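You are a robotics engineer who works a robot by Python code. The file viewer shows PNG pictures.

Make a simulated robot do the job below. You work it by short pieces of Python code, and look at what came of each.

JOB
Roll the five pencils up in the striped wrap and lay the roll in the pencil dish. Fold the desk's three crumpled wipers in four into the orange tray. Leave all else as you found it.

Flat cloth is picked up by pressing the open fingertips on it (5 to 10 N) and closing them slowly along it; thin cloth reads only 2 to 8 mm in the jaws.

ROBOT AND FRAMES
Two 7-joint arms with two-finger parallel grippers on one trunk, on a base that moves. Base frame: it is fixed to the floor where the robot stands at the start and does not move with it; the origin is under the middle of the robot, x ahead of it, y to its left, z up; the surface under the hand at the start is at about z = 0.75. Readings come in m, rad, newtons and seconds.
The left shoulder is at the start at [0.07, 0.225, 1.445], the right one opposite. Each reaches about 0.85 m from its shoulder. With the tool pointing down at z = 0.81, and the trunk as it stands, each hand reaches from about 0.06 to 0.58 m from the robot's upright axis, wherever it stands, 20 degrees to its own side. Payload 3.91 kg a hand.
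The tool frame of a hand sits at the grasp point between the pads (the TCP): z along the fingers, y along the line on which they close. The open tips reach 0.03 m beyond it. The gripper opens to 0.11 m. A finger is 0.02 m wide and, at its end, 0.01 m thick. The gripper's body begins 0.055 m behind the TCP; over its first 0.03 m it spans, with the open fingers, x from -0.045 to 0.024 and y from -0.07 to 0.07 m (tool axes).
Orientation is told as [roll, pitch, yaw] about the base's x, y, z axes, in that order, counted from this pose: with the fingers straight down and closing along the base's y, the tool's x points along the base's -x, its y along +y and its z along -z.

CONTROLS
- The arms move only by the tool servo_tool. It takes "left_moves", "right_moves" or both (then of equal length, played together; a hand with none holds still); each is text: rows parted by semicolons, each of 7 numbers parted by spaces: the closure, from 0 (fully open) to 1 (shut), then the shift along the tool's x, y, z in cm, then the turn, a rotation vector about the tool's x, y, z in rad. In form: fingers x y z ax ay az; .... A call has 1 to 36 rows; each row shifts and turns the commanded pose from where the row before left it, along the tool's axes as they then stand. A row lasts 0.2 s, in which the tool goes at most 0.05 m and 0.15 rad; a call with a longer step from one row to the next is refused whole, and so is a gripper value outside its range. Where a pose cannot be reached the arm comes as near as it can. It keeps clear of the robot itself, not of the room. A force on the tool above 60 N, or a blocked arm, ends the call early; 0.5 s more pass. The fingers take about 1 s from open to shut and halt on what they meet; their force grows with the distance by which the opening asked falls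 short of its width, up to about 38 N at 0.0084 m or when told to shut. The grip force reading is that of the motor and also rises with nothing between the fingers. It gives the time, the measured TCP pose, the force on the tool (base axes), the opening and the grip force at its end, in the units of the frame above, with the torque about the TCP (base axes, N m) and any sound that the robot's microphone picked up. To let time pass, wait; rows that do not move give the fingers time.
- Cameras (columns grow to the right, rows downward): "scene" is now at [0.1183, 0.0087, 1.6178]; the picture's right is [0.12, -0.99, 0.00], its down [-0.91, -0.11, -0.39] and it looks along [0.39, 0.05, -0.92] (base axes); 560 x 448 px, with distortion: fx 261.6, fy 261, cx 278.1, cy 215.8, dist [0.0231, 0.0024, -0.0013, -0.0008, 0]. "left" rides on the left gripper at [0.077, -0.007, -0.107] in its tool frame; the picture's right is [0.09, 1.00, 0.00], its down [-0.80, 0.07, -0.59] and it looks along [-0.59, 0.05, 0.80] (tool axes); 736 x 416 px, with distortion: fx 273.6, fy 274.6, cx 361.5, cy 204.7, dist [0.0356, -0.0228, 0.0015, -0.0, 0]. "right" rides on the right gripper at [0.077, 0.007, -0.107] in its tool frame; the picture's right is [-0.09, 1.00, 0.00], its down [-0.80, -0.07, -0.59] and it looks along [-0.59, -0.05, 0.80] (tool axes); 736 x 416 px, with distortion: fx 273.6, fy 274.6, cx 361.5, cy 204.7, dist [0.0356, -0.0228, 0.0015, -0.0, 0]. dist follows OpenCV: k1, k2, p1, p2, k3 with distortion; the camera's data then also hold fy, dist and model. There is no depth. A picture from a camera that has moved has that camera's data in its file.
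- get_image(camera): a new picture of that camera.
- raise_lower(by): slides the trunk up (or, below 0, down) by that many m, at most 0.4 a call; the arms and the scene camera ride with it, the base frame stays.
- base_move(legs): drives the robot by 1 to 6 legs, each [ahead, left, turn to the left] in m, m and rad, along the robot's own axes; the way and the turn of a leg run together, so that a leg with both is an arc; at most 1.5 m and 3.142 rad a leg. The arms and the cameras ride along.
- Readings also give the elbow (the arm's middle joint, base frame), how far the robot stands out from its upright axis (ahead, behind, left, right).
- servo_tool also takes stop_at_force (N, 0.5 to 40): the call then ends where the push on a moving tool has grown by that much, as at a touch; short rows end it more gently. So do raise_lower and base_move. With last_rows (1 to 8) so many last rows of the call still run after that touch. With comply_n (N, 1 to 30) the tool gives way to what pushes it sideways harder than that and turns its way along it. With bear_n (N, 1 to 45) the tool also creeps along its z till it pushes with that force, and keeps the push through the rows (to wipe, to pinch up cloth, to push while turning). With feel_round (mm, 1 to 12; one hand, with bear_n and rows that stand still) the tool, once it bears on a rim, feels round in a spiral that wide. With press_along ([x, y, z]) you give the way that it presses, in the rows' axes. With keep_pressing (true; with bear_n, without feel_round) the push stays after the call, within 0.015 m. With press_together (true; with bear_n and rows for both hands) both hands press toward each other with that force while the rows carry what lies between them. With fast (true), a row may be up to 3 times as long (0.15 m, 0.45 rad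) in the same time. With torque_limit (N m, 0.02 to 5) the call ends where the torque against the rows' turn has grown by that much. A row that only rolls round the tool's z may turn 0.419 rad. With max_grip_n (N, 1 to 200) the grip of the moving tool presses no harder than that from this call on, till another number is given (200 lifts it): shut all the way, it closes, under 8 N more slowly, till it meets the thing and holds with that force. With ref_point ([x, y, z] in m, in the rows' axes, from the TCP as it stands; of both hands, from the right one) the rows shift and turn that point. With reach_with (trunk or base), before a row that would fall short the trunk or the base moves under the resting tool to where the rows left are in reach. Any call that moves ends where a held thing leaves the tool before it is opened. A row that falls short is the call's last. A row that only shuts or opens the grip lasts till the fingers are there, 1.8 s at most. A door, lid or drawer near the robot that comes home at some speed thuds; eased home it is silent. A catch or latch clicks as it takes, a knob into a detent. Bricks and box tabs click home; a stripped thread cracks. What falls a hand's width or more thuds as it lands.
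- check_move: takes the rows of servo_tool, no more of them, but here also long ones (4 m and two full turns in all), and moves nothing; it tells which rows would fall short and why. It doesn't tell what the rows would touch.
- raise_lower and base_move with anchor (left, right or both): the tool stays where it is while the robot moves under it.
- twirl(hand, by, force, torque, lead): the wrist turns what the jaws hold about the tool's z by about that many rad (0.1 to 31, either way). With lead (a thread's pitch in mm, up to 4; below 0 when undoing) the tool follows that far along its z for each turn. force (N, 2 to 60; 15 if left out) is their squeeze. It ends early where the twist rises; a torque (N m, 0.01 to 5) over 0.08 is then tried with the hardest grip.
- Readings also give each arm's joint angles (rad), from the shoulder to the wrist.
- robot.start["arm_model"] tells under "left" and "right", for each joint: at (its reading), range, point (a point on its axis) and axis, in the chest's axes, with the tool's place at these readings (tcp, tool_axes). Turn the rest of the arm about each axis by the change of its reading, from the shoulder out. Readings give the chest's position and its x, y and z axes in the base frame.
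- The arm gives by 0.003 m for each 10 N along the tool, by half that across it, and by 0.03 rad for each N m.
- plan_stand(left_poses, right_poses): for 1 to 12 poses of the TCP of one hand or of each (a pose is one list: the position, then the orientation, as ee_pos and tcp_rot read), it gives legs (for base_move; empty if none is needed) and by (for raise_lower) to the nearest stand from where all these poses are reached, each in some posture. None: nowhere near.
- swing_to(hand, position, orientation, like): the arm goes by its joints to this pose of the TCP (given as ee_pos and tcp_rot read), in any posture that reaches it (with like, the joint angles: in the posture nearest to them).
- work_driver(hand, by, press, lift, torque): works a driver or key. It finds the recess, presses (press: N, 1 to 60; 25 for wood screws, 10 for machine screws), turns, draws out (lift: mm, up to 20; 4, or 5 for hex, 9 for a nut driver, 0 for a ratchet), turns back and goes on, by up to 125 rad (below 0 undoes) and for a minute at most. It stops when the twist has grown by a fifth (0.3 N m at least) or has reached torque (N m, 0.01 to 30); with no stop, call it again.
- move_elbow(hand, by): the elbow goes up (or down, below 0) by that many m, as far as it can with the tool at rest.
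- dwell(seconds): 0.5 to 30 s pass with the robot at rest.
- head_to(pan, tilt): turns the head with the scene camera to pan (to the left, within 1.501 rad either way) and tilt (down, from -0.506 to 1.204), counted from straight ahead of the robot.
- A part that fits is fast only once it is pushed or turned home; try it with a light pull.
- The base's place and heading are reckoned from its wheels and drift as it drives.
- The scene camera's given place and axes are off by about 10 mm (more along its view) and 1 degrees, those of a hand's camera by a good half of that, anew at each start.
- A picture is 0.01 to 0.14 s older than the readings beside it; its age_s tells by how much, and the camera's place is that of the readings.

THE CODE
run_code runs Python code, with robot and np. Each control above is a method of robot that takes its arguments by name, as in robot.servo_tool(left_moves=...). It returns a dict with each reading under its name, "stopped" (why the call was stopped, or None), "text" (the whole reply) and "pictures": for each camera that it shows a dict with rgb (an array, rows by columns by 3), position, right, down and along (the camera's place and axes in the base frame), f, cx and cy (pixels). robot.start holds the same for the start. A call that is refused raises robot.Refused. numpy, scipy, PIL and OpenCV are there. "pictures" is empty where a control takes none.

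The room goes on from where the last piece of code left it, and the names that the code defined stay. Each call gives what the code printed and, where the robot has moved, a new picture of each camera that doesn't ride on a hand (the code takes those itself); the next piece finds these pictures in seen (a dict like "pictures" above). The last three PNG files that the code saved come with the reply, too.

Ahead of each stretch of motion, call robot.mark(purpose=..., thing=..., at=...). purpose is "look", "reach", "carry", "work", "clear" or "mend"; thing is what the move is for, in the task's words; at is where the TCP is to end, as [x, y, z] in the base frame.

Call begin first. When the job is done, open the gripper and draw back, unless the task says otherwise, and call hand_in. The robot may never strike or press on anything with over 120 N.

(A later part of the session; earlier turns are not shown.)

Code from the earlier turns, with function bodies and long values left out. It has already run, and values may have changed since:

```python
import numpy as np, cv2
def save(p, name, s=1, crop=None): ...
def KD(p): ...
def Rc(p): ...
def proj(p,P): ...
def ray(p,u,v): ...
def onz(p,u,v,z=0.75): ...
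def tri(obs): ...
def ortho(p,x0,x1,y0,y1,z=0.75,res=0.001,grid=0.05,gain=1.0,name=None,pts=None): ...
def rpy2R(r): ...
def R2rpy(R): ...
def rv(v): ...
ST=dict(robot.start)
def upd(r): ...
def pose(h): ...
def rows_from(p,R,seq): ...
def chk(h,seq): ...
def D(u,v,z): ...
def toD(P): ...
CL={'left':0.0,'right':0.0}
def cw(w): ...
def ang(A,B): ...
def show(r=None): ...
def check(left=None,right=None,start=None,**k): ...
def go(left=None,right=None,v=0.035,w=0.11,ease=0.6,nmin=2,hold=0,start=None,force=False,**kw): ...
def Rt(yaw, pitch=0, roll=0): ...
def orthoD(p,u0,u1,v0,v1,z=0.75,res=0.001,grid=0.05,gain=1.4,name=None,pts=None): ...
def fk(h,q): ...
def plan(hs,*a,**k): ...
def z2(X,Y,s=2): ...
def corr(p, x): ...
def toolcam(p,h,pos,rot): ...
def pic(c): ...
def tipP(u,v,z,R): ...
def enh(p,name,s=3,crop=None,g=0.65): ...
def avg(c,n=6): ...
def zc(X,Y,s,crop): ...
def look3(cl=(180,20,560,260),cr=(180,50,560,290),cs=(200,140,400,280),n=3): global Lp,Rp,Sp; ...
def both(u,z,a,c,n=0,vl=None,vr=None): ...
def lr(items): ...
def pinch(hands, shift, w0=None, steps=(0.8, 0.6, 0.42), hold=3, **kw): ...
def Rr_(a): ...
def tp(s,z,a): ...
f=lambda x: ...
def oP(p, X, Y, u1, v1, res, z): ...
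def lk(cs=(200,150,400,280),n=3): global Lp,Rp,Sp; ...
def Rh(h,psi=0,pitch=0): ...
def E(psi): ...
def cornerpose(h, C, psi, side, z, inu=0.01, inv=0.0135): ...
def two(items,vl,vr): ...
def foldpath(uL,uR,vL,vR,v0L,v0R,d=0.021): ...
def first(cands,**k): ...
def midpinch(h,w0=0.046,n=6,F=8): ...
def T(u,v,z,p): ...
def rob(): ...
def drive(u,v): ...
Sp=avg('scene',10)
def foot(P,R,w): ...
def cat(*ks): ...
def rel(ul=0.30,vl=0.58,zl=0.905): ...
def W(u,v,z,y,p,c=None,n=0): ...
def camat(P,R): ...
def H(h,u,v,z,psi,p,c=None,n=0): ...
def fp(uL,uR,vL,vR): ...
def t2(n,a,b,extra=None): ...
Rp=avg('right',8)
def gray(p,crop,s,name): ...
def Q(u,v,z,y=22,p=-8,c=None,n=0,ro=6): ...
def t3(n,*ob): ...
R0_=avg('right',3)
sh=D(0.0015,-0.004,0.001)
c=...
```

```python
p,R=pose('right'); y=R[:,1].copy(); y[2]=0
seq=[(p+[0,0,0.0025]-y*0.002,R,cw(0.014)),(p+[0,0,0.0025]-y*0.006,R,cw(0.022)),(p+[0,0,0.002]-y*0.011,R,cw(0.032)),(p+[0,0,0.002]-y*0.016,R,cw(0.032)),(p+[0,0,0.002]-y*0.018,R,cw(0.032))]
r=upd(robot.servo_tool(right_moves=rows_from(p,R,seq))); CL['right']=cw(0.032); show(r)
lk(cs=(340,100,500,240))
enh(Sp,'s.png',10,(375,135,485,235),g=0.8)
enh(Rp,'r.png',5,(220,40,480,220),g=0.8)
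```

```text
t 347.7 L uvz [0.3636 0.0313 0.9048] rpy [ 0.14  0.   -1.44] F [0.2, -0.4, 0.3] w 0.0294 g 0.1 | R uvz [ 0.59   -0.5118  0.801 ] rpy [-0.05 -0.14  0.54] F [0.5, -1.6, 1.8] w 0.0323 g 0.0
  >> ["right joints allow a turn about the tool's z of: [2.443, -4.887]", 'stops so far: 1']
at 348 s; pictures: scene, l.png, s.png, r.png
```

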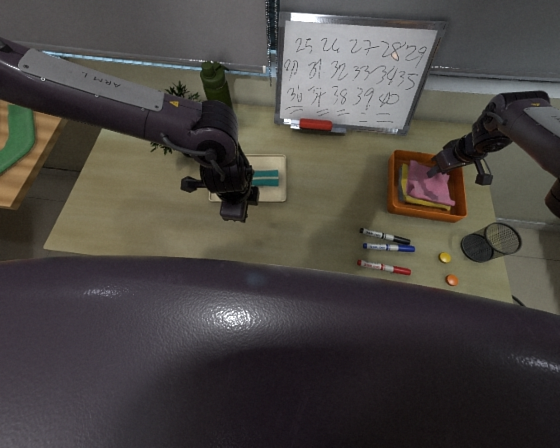

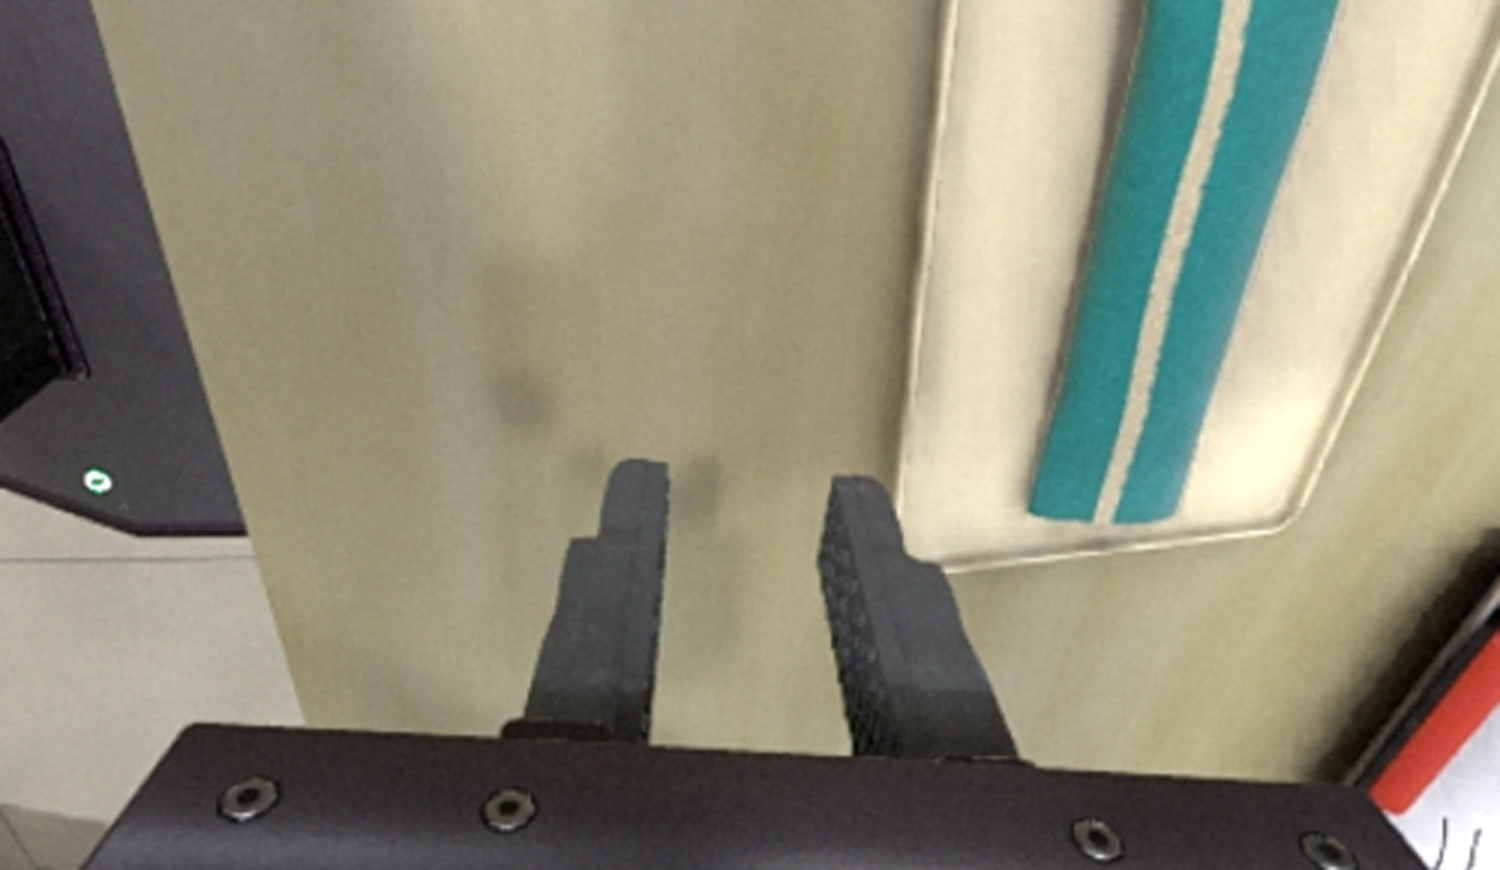

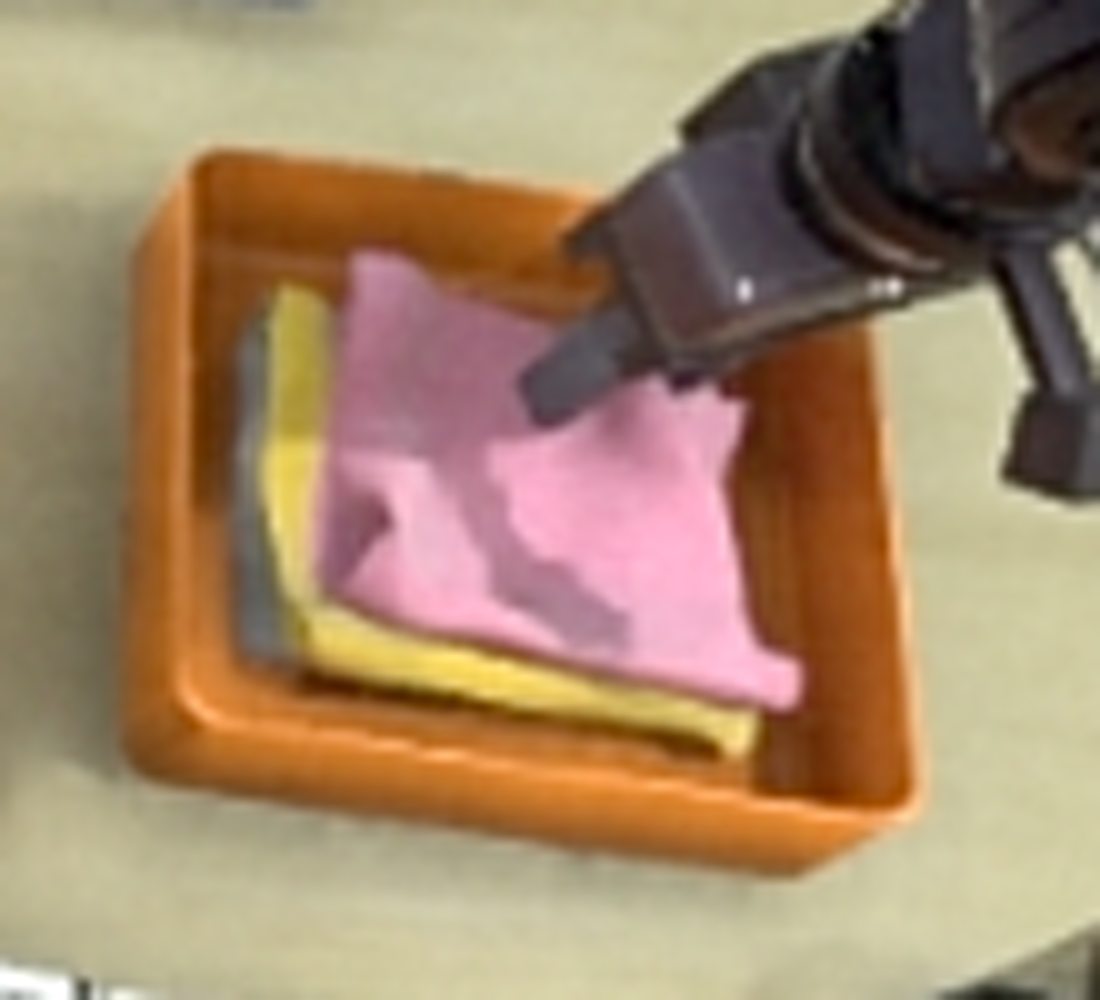

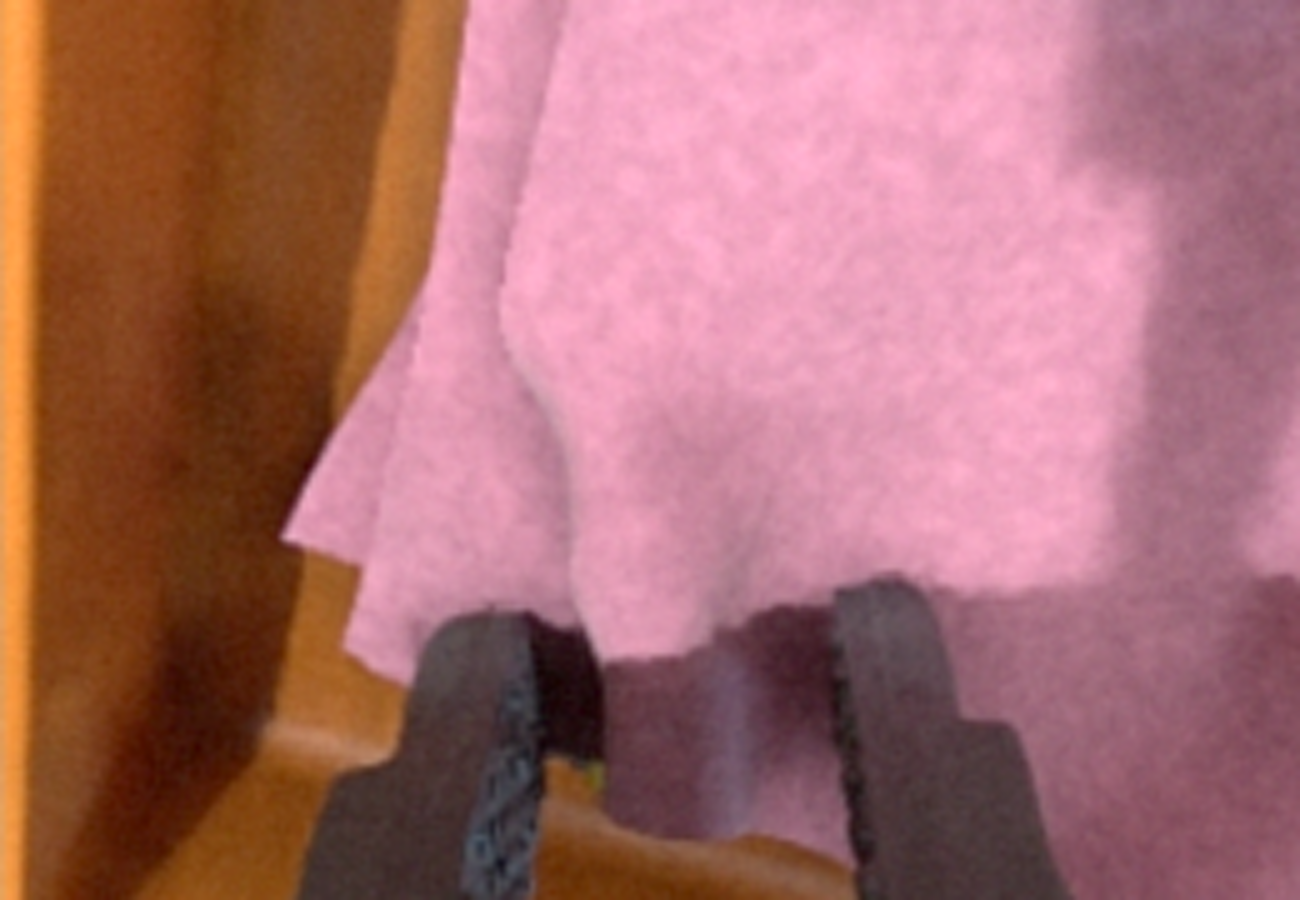

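```python
cr=(220,40)
for n,a,zs in(('roll right/far',(605,815),(0.772,0.78,0.787)),('roll right/mid',(578,600),(0.772,0.78)),('kink',(503,320),(0.772,)),('L2',(345,652),(0.768,)),('L4',(283,540),(0.7625,))):
    print(n,[np.round(toD(onz(Rp,*zc(*a,5,cr),z)),4).tolist() for z in zs])
Rp=avg('right',10)
enh(Rp,'r.png',12,(290,120,410,220),g=0.55)
Sp=avg('scene',10); enh(Sp,'s.png',18,(395,150,460,210),g=1.3)
```

```text
roll right/far [[0.6191, -0.5159, 0.772], [0.6111, -0.517, 0.78], [0.6041, -0.518, 0.787]]
roll right/mid [[0.5886, -0.5262, 0.772], [0.5827, -0.5266, 0.78]]
kink [[0.5606, -0.5395, 0.772]]
L2 [[0.6072, -0.5499, 0.768]]
L4 [[0.5982, -0.5589, 0.7625]]
at 348 s; pictures: r.png, s.png
```

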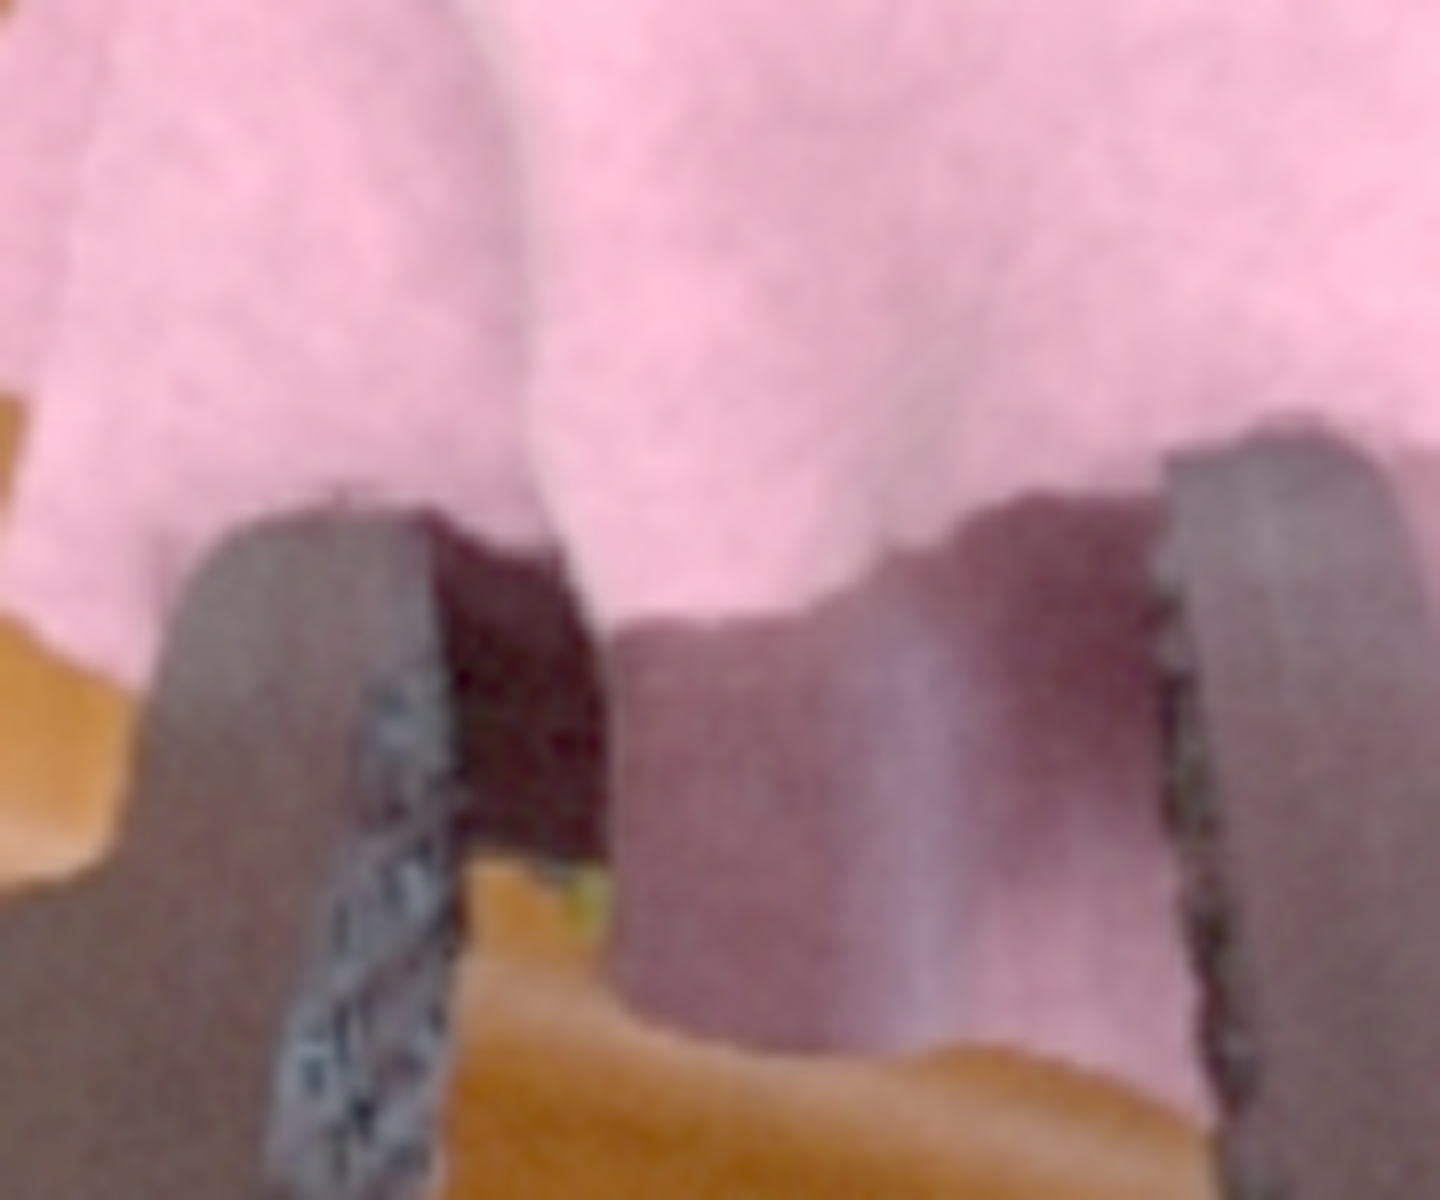

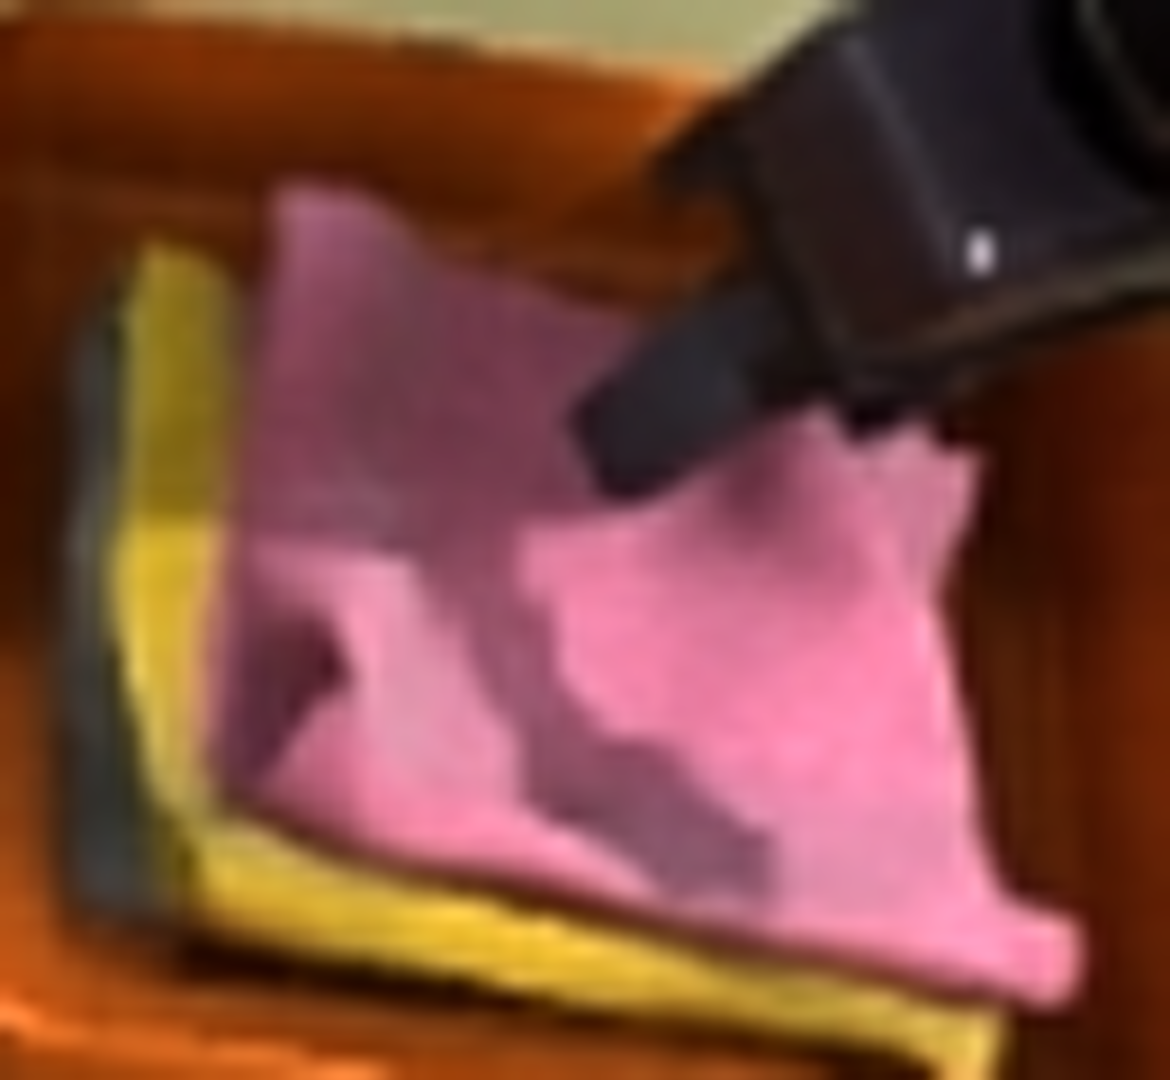

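```python
p,R=pose('right')
seq=[(p+[0,0,0.002],R,cw(0.024)),(p+[0,0,0.003],R,cw(0.014)),(p+[0,0,0.003],R,1.0),(p+[0,0,0.003],R,1.0)]
r=upd(robot.servo_tool(right_moves=rows_from(p,R,seq))); CL['right']=1.0; show(r)
if ST['right_grip_force']>2:
    go(right=[Q(0.593,-0.518,0.786,18,-8,1.0,2,4),Q(0.591,-0.536,0.780,10,-8,None,3,4)],v=0.008)
lk(cs=(340,100,500,240))
enh(Sp,'s.png',10,(375,135,485,235),g=0.8)
enh(Rp,'r.png',3,(200,0,640,260),g=0.9)
```

```text
t 349.5 L uvz [0.3634 0.0312 0.9048] rpy [ 0.14  0.   -1.44] F [0.1, -0.4, 0.3] w 0.0294 g 0.1 | R uvz [ 0.5904 -0.5123  0.8049] rpy [-0.05 -0.13  0.54] F [0.9, -1.6, 0.9] w 0.0026 g 38.1
  >> ["right joints allow a turn about the tool's z of: [6.109, -4.887]", 'stops so far: 1']
t 351.5 L uvz [0.3637 0.0313 0.9047] rpy [ 0.14  0.   -1.44] F [0.3, 0.2, 0.5] w 0.0294 g 0.1 | R uvz [ 0.5872 -0.5385  0.8093] rpy [ 0.04 -0.15  0.33] F [-0.2, -0.7, 1.1] w 0.0026 g 37.9
  >> ["right joints allow a turn about the tool's z of: [1.571, -5.061]", 'stops so far: 1']
at 352 s; pictures: scene, l.png, s.png, r.png
```

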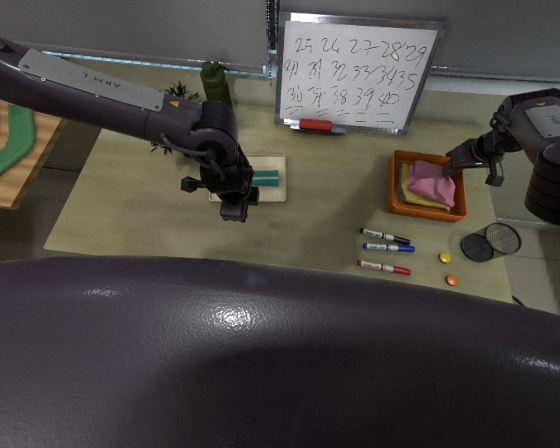

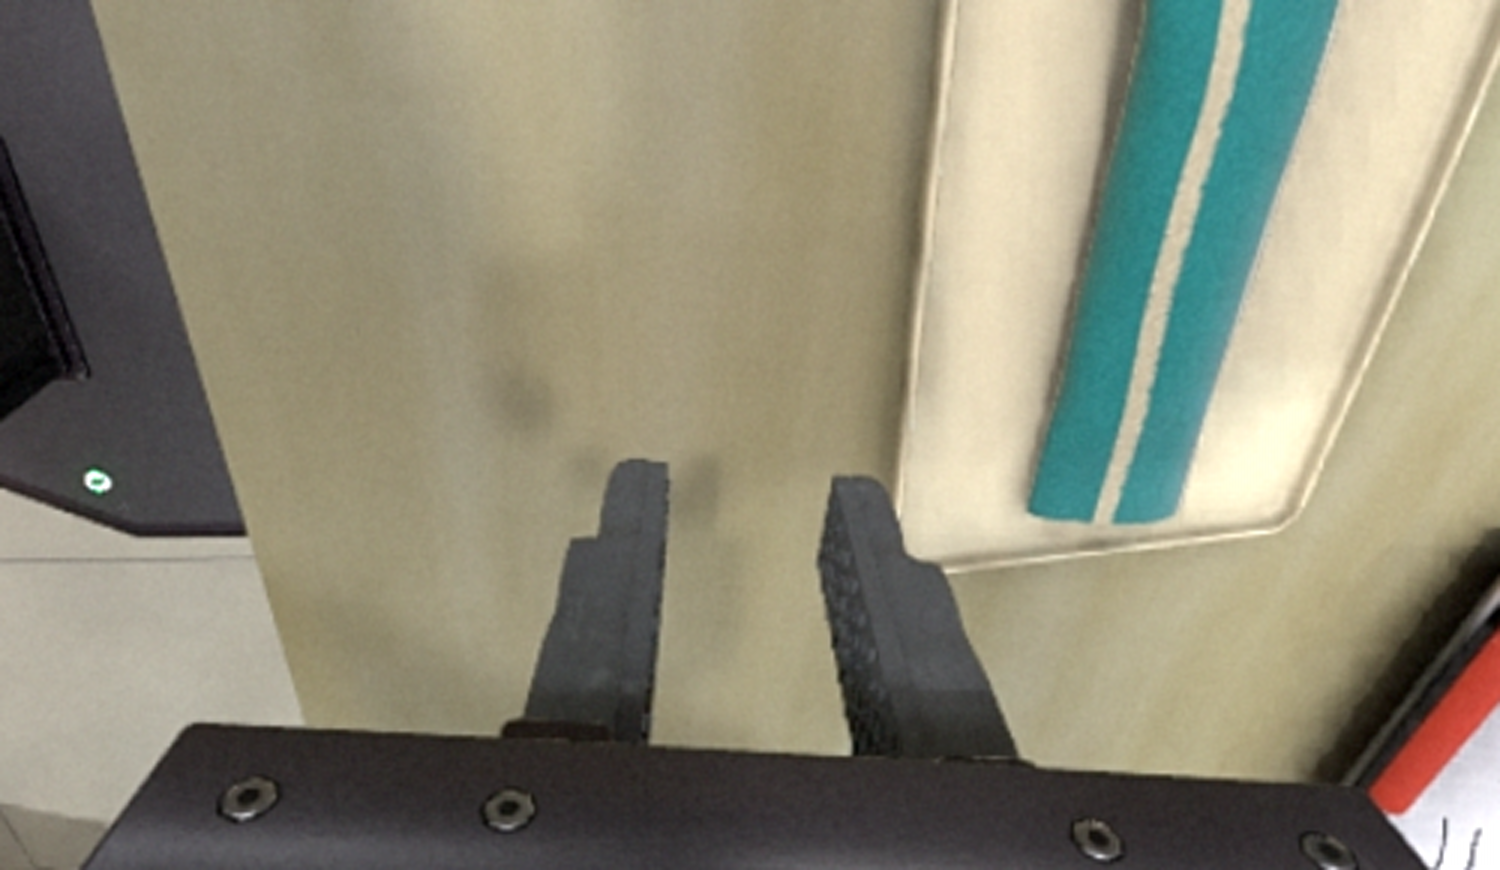

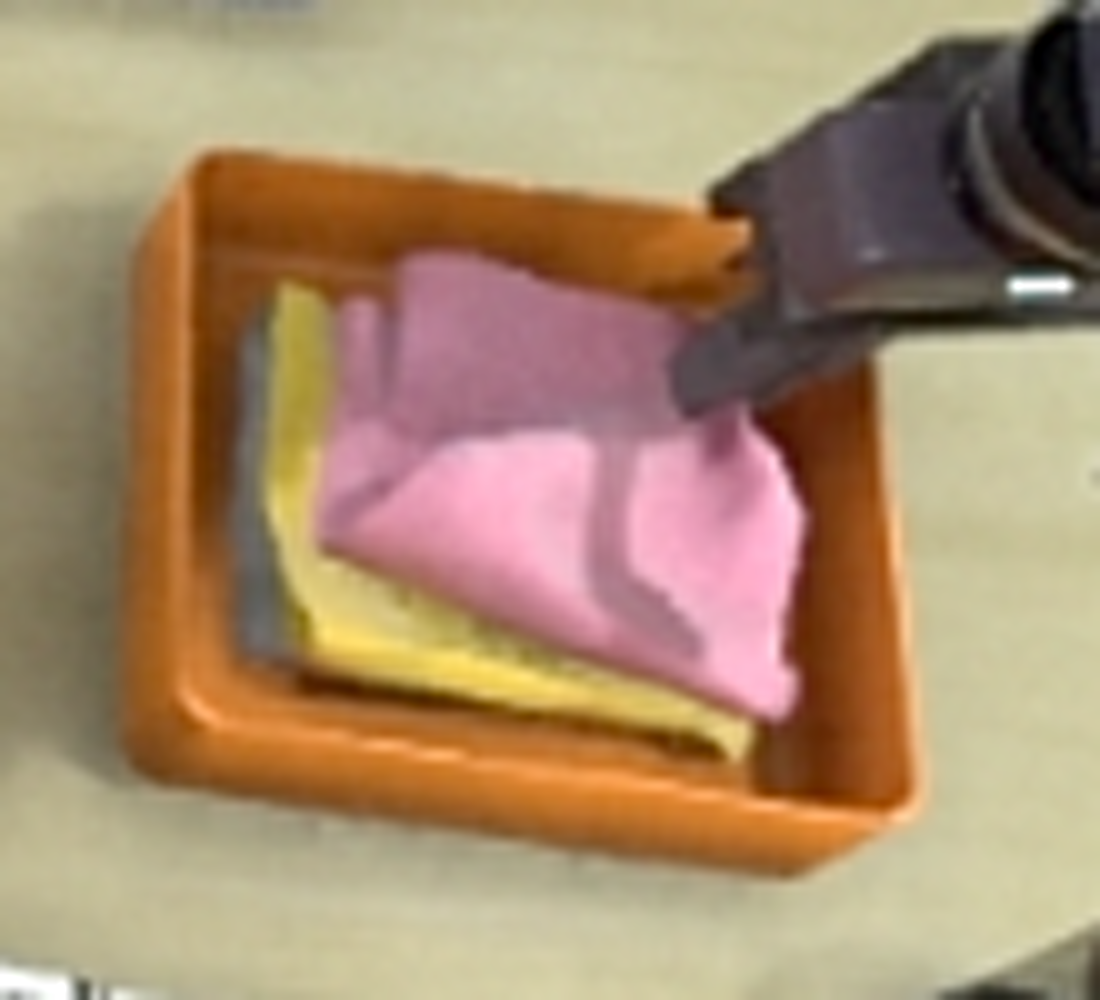

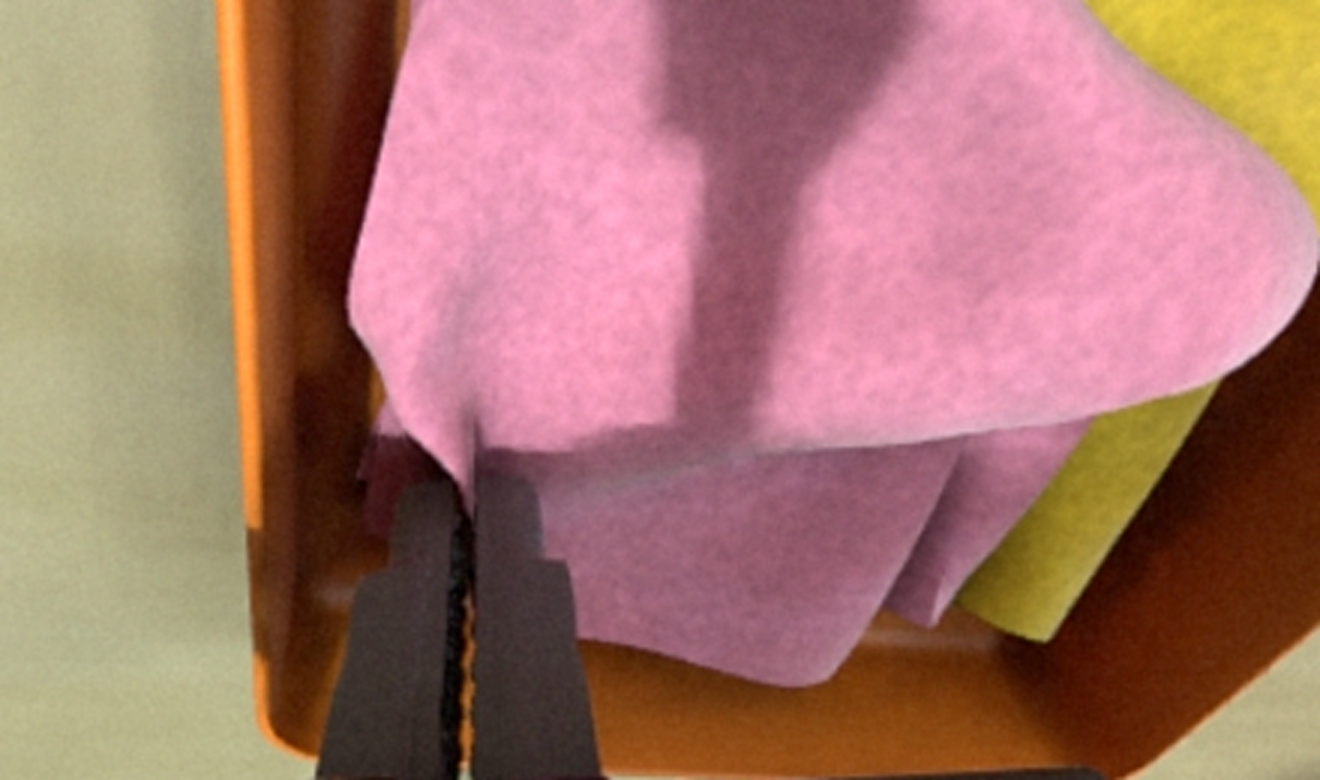

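```python
go(right=[Q(0.582,-0.531,0.775,10,-8,None,3,4)],v=0.008)
R0_=avg('right',3); S0_=avg('scene',3)
p,R=pose('right'); o=cw(0.02)
r=upd(robot.servo_tool(right_moves=rows_from(p,R,[(p,R,o)]))); CL['right']=o
go(right=[Q(0.582,-0.530,0.805,10,-8,None,2,3),Q(0.588,-0.50,0.865,12,-10,None,0,0)],v=0.02)
lk(cs=(340,100,500,240))
enh(S0_,'s0.png',10,(375,135,485,235),g=0.8)
enh(Sp,'s.png',10,(375,135,485,235),g=0.8)
enh(Rp,'r.png',4,(240,0,600,220),g=0.9)
```

```text
t 353.1 L uvz [0.3635 0.0311 0.9048] rpy [ 0.14  0.   -1.44] F [0.3, 0.2, 0.6] w 0.0294 g 0.0 | R uvz [ 0.5778 -0.5326  0.8049] rpy [ 0.04 -0.15  0.32] F [-1.4, -0.2, 1.5] w 0.0026 g 38.0
  >> ["right joints allow a turn about the tool's z of: [1.745, -5.061]", 'stops so far: 1']
t 360.1 L uvz [0.3637 0.0311 0.9047] rpy [ 0.14  0.   -1.44] F [0.3, 0.3, 0.5] w 0.0294 g 0.1 | R uvz [ 0.5815 -0.4994  0.8953] rpy [-0.04 -0.17  0.36] F [-0.7, -1.8, 1.4] w 0.0205 g 0.0
  >> ["right joints allow a turn about the tool's z of: [1.745, -4.887]", 'stops so far: 1']
at 360 s; pictures: scene, s0.png, s.png, r.png
```

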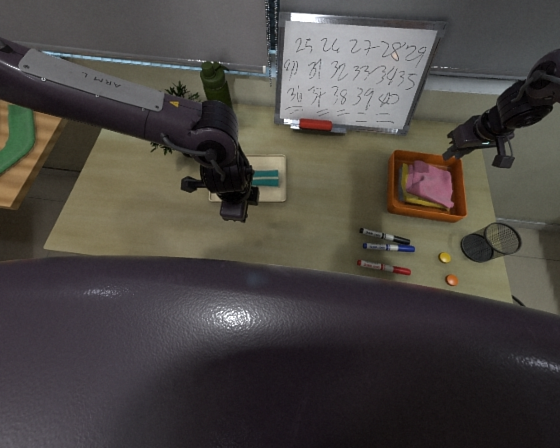

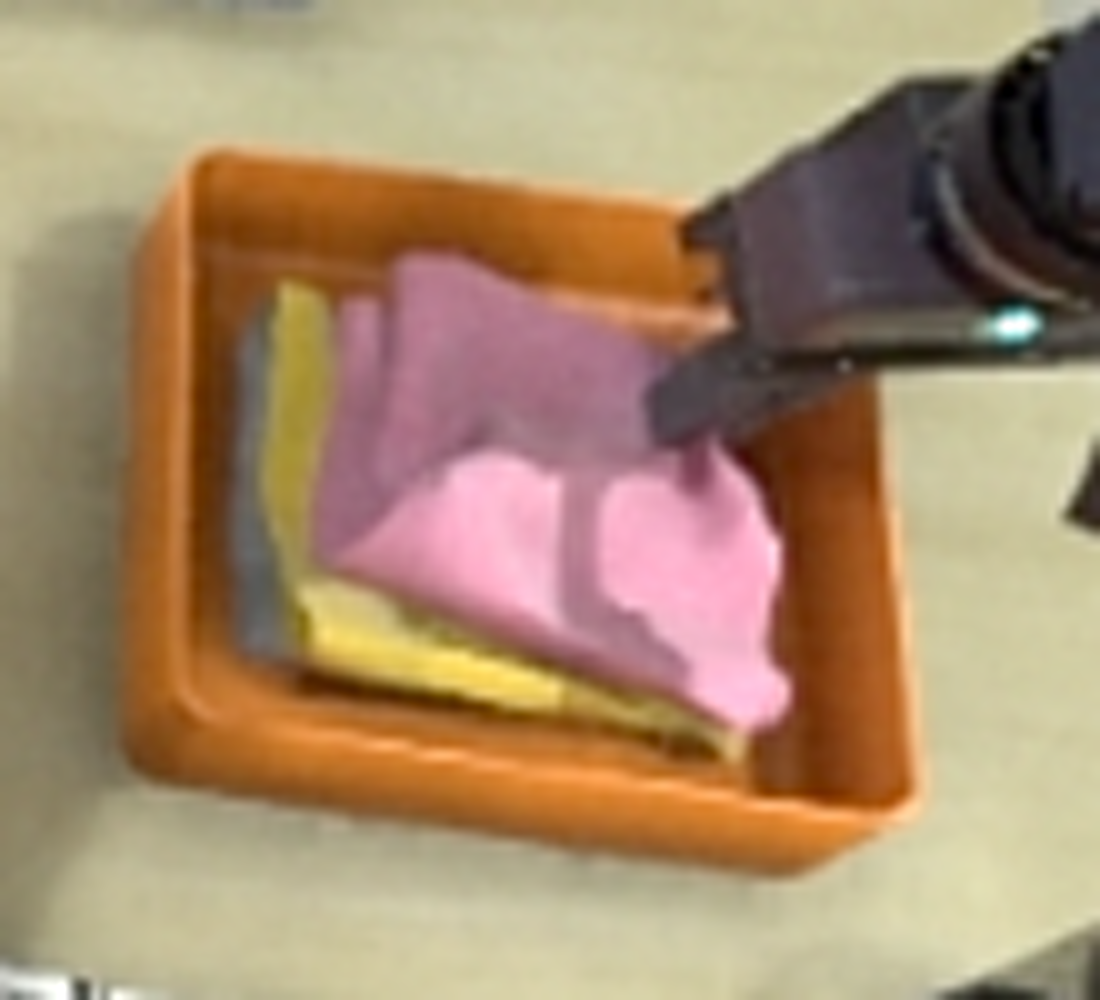

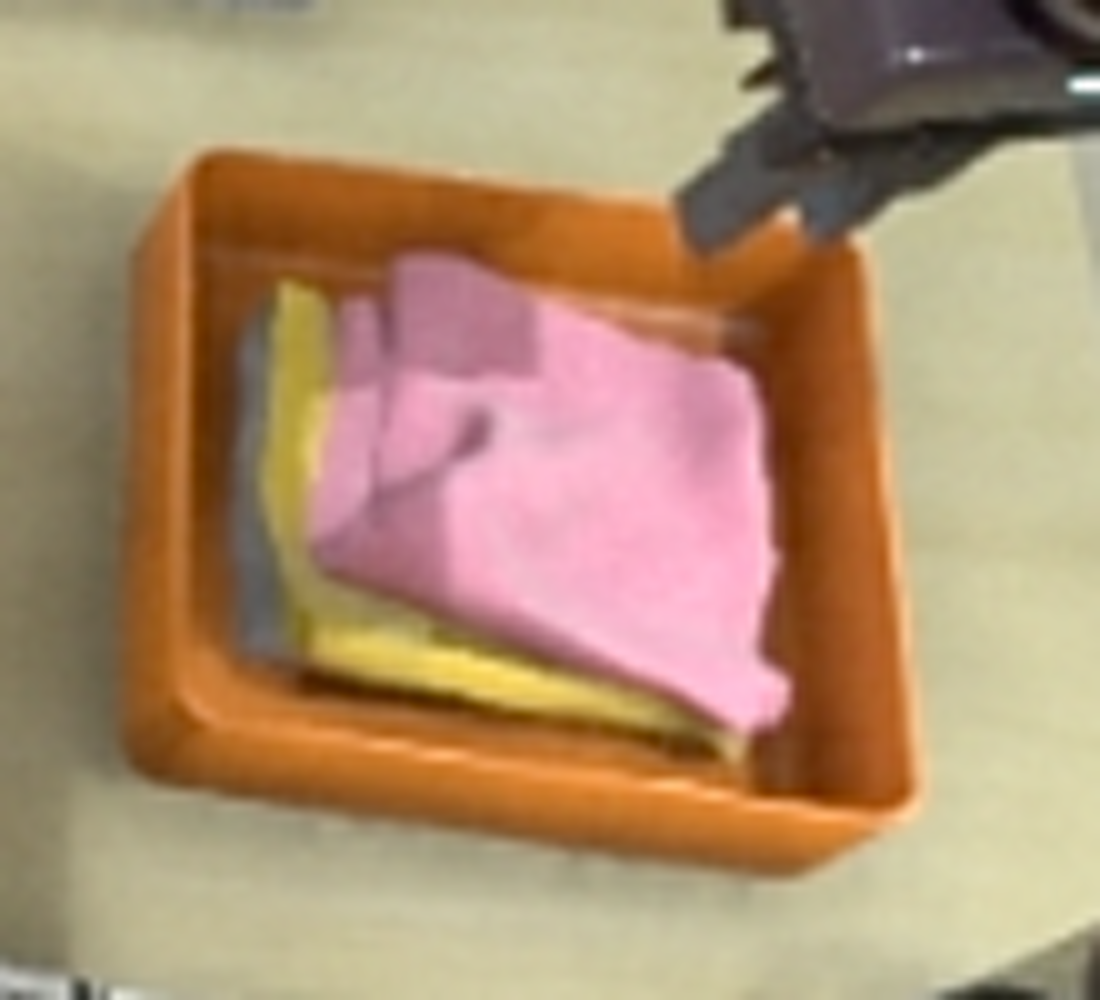

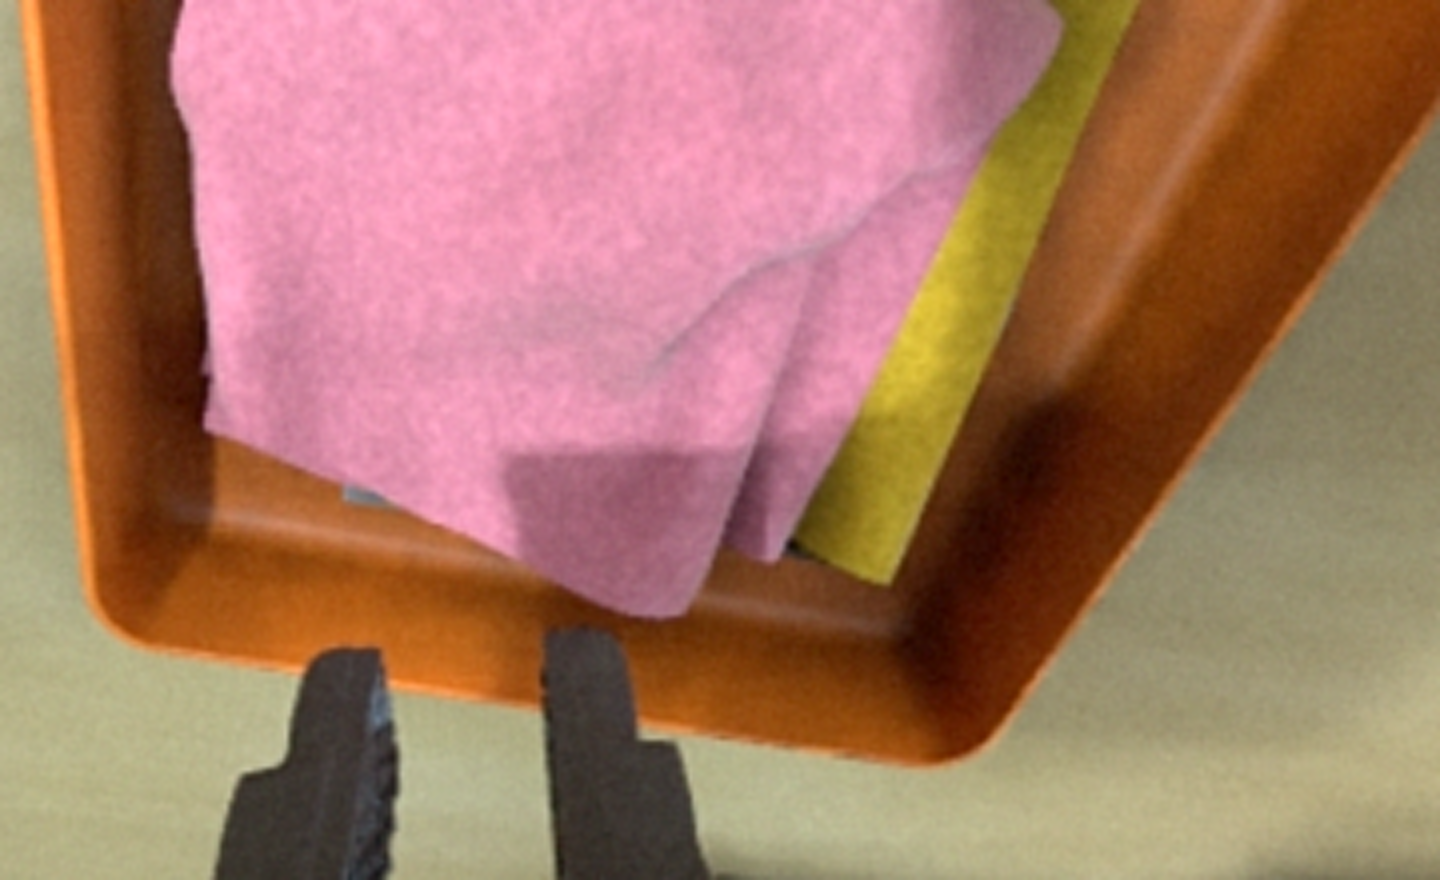

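```python
Rp=avg('right',8); Sp=avg('scene',8); R_a=Rp
def t4(n,a,b):
    X,e=tri([(Rp,*zc(*a,4,(240,0))),(Sp,*zc(*b,10,(375,135)))]); print(n,toD(X),e)
t4('NL tip',(1061,25),(315,545)); t4('ridge end',(655,365),(485,420)); t4('FL top',(675,612),(405,256)); t4('FL low',(772,560),(355,298))
t4('yellow FL',(890,583),(280,284)); t4('FR',(207,428),(740,368)); t4('kink',(172,60),(778,555)); t4('cross',(815,250),(378,490))
enh(Rp,'r.png',2,(0,0,736,416),g=0.9)
enh(Sp,'s.png',16,(398,152,462,215),g=1.4)
```

```text
NL tip [ 0.5213 -0.4183  0.7775] [array([0.6, 7.4]), array([0.5, 1.2])]
ridge end [ 0.5754 -0.4698  0.7772] [array([-0.2, -1.6]), array([-0.1, -0.4])]
FL top [ 0.6326 -0.4515  0.7753] [array([ 0. , -0.1]), array([ 0., -0.])]
FL low [ 0.6147 -0.4347  0.777 ] [array([ 0. , -0.6]), array([ 0. , -0.2])]
yellow FL [ 0.6137 -0.41    0.7823] [array([ 0.1, -0.5]), array([ 0. , -0.2])]
FR [ 0.6133 -0.5596  0.7566] [array([0.4, 1.5]), array([0.1, 0.4])]
kink [ 0.543  -0.5582  0.7648] [array([1.3, 1.7]), array([0.3, 0.3])]
cross [ 0.5563 -0.4432  0.7637] [array([-0.2, -2.1]), array([-0.1, -0.5])]
at 360 s; pictures: r.png, s.png
```

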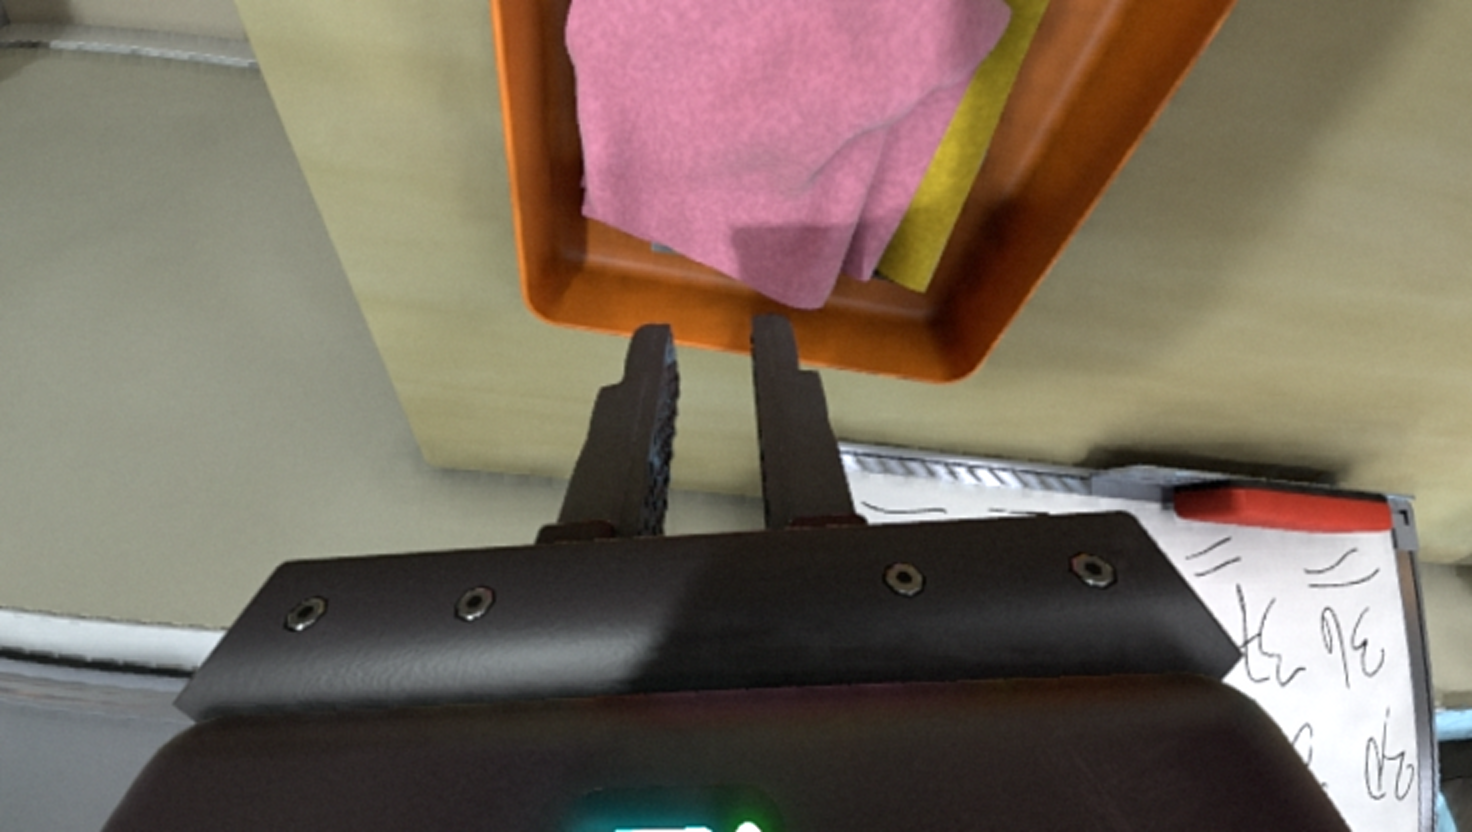

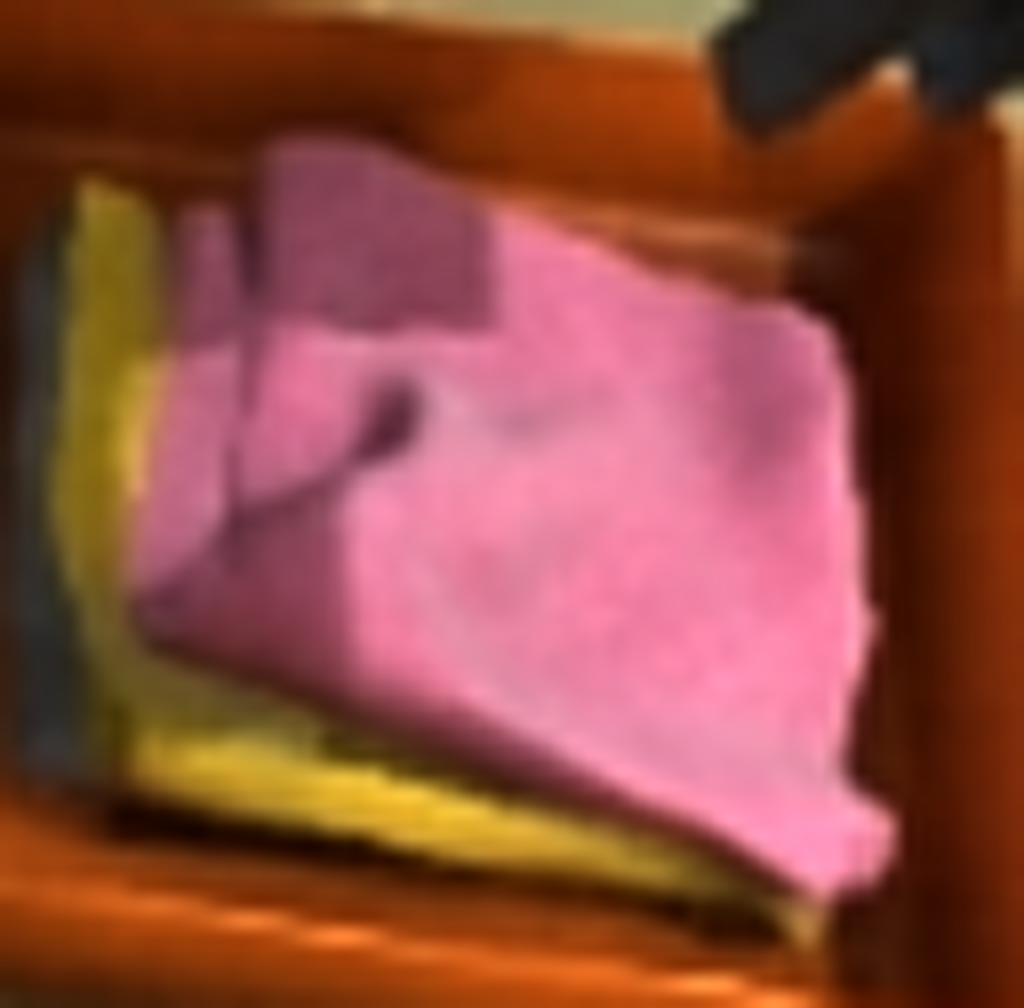

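```python
c=first([dict(right=[Q(0.525,-0.485,0.878,12,-10,cw(0.05),0,0)])],v=0.02)
robot.mark(purpose='clear',thing='pink wiper',at=[float(x) for x in c['right'][-1][0]])
go(**c,v=0.02)
Rp=avg('right',8); Sp=avg('scene',8); R_b=Rp
enh(Rp,'r.png',4,(240,0,600,280),g=0.9)
enh(Sp,'s.png',10,(375,135,485,235),g=0.9)
```

```text
candidate 0 [4 rows] every row is in reach
t 362.0 L uvz [0.3636 0.031  0.9048] rpy [ 0.14  0.   -1.44] F [0.2, -0.3, 0.4] w 0.0294 g 0.0 | R uvz [ 0.5211 -0.4864  0.9061] rpy [-0.04 -0.18  0.37] F [0.1, -2.1, 1.0] w 0.0505 g 0.0
  >> ["right joints allow a turn about the tool's z of: [1.396, -4.887]", 'stops so far: 1']
at 362 s; pictures: scene, r.png, s.png
```

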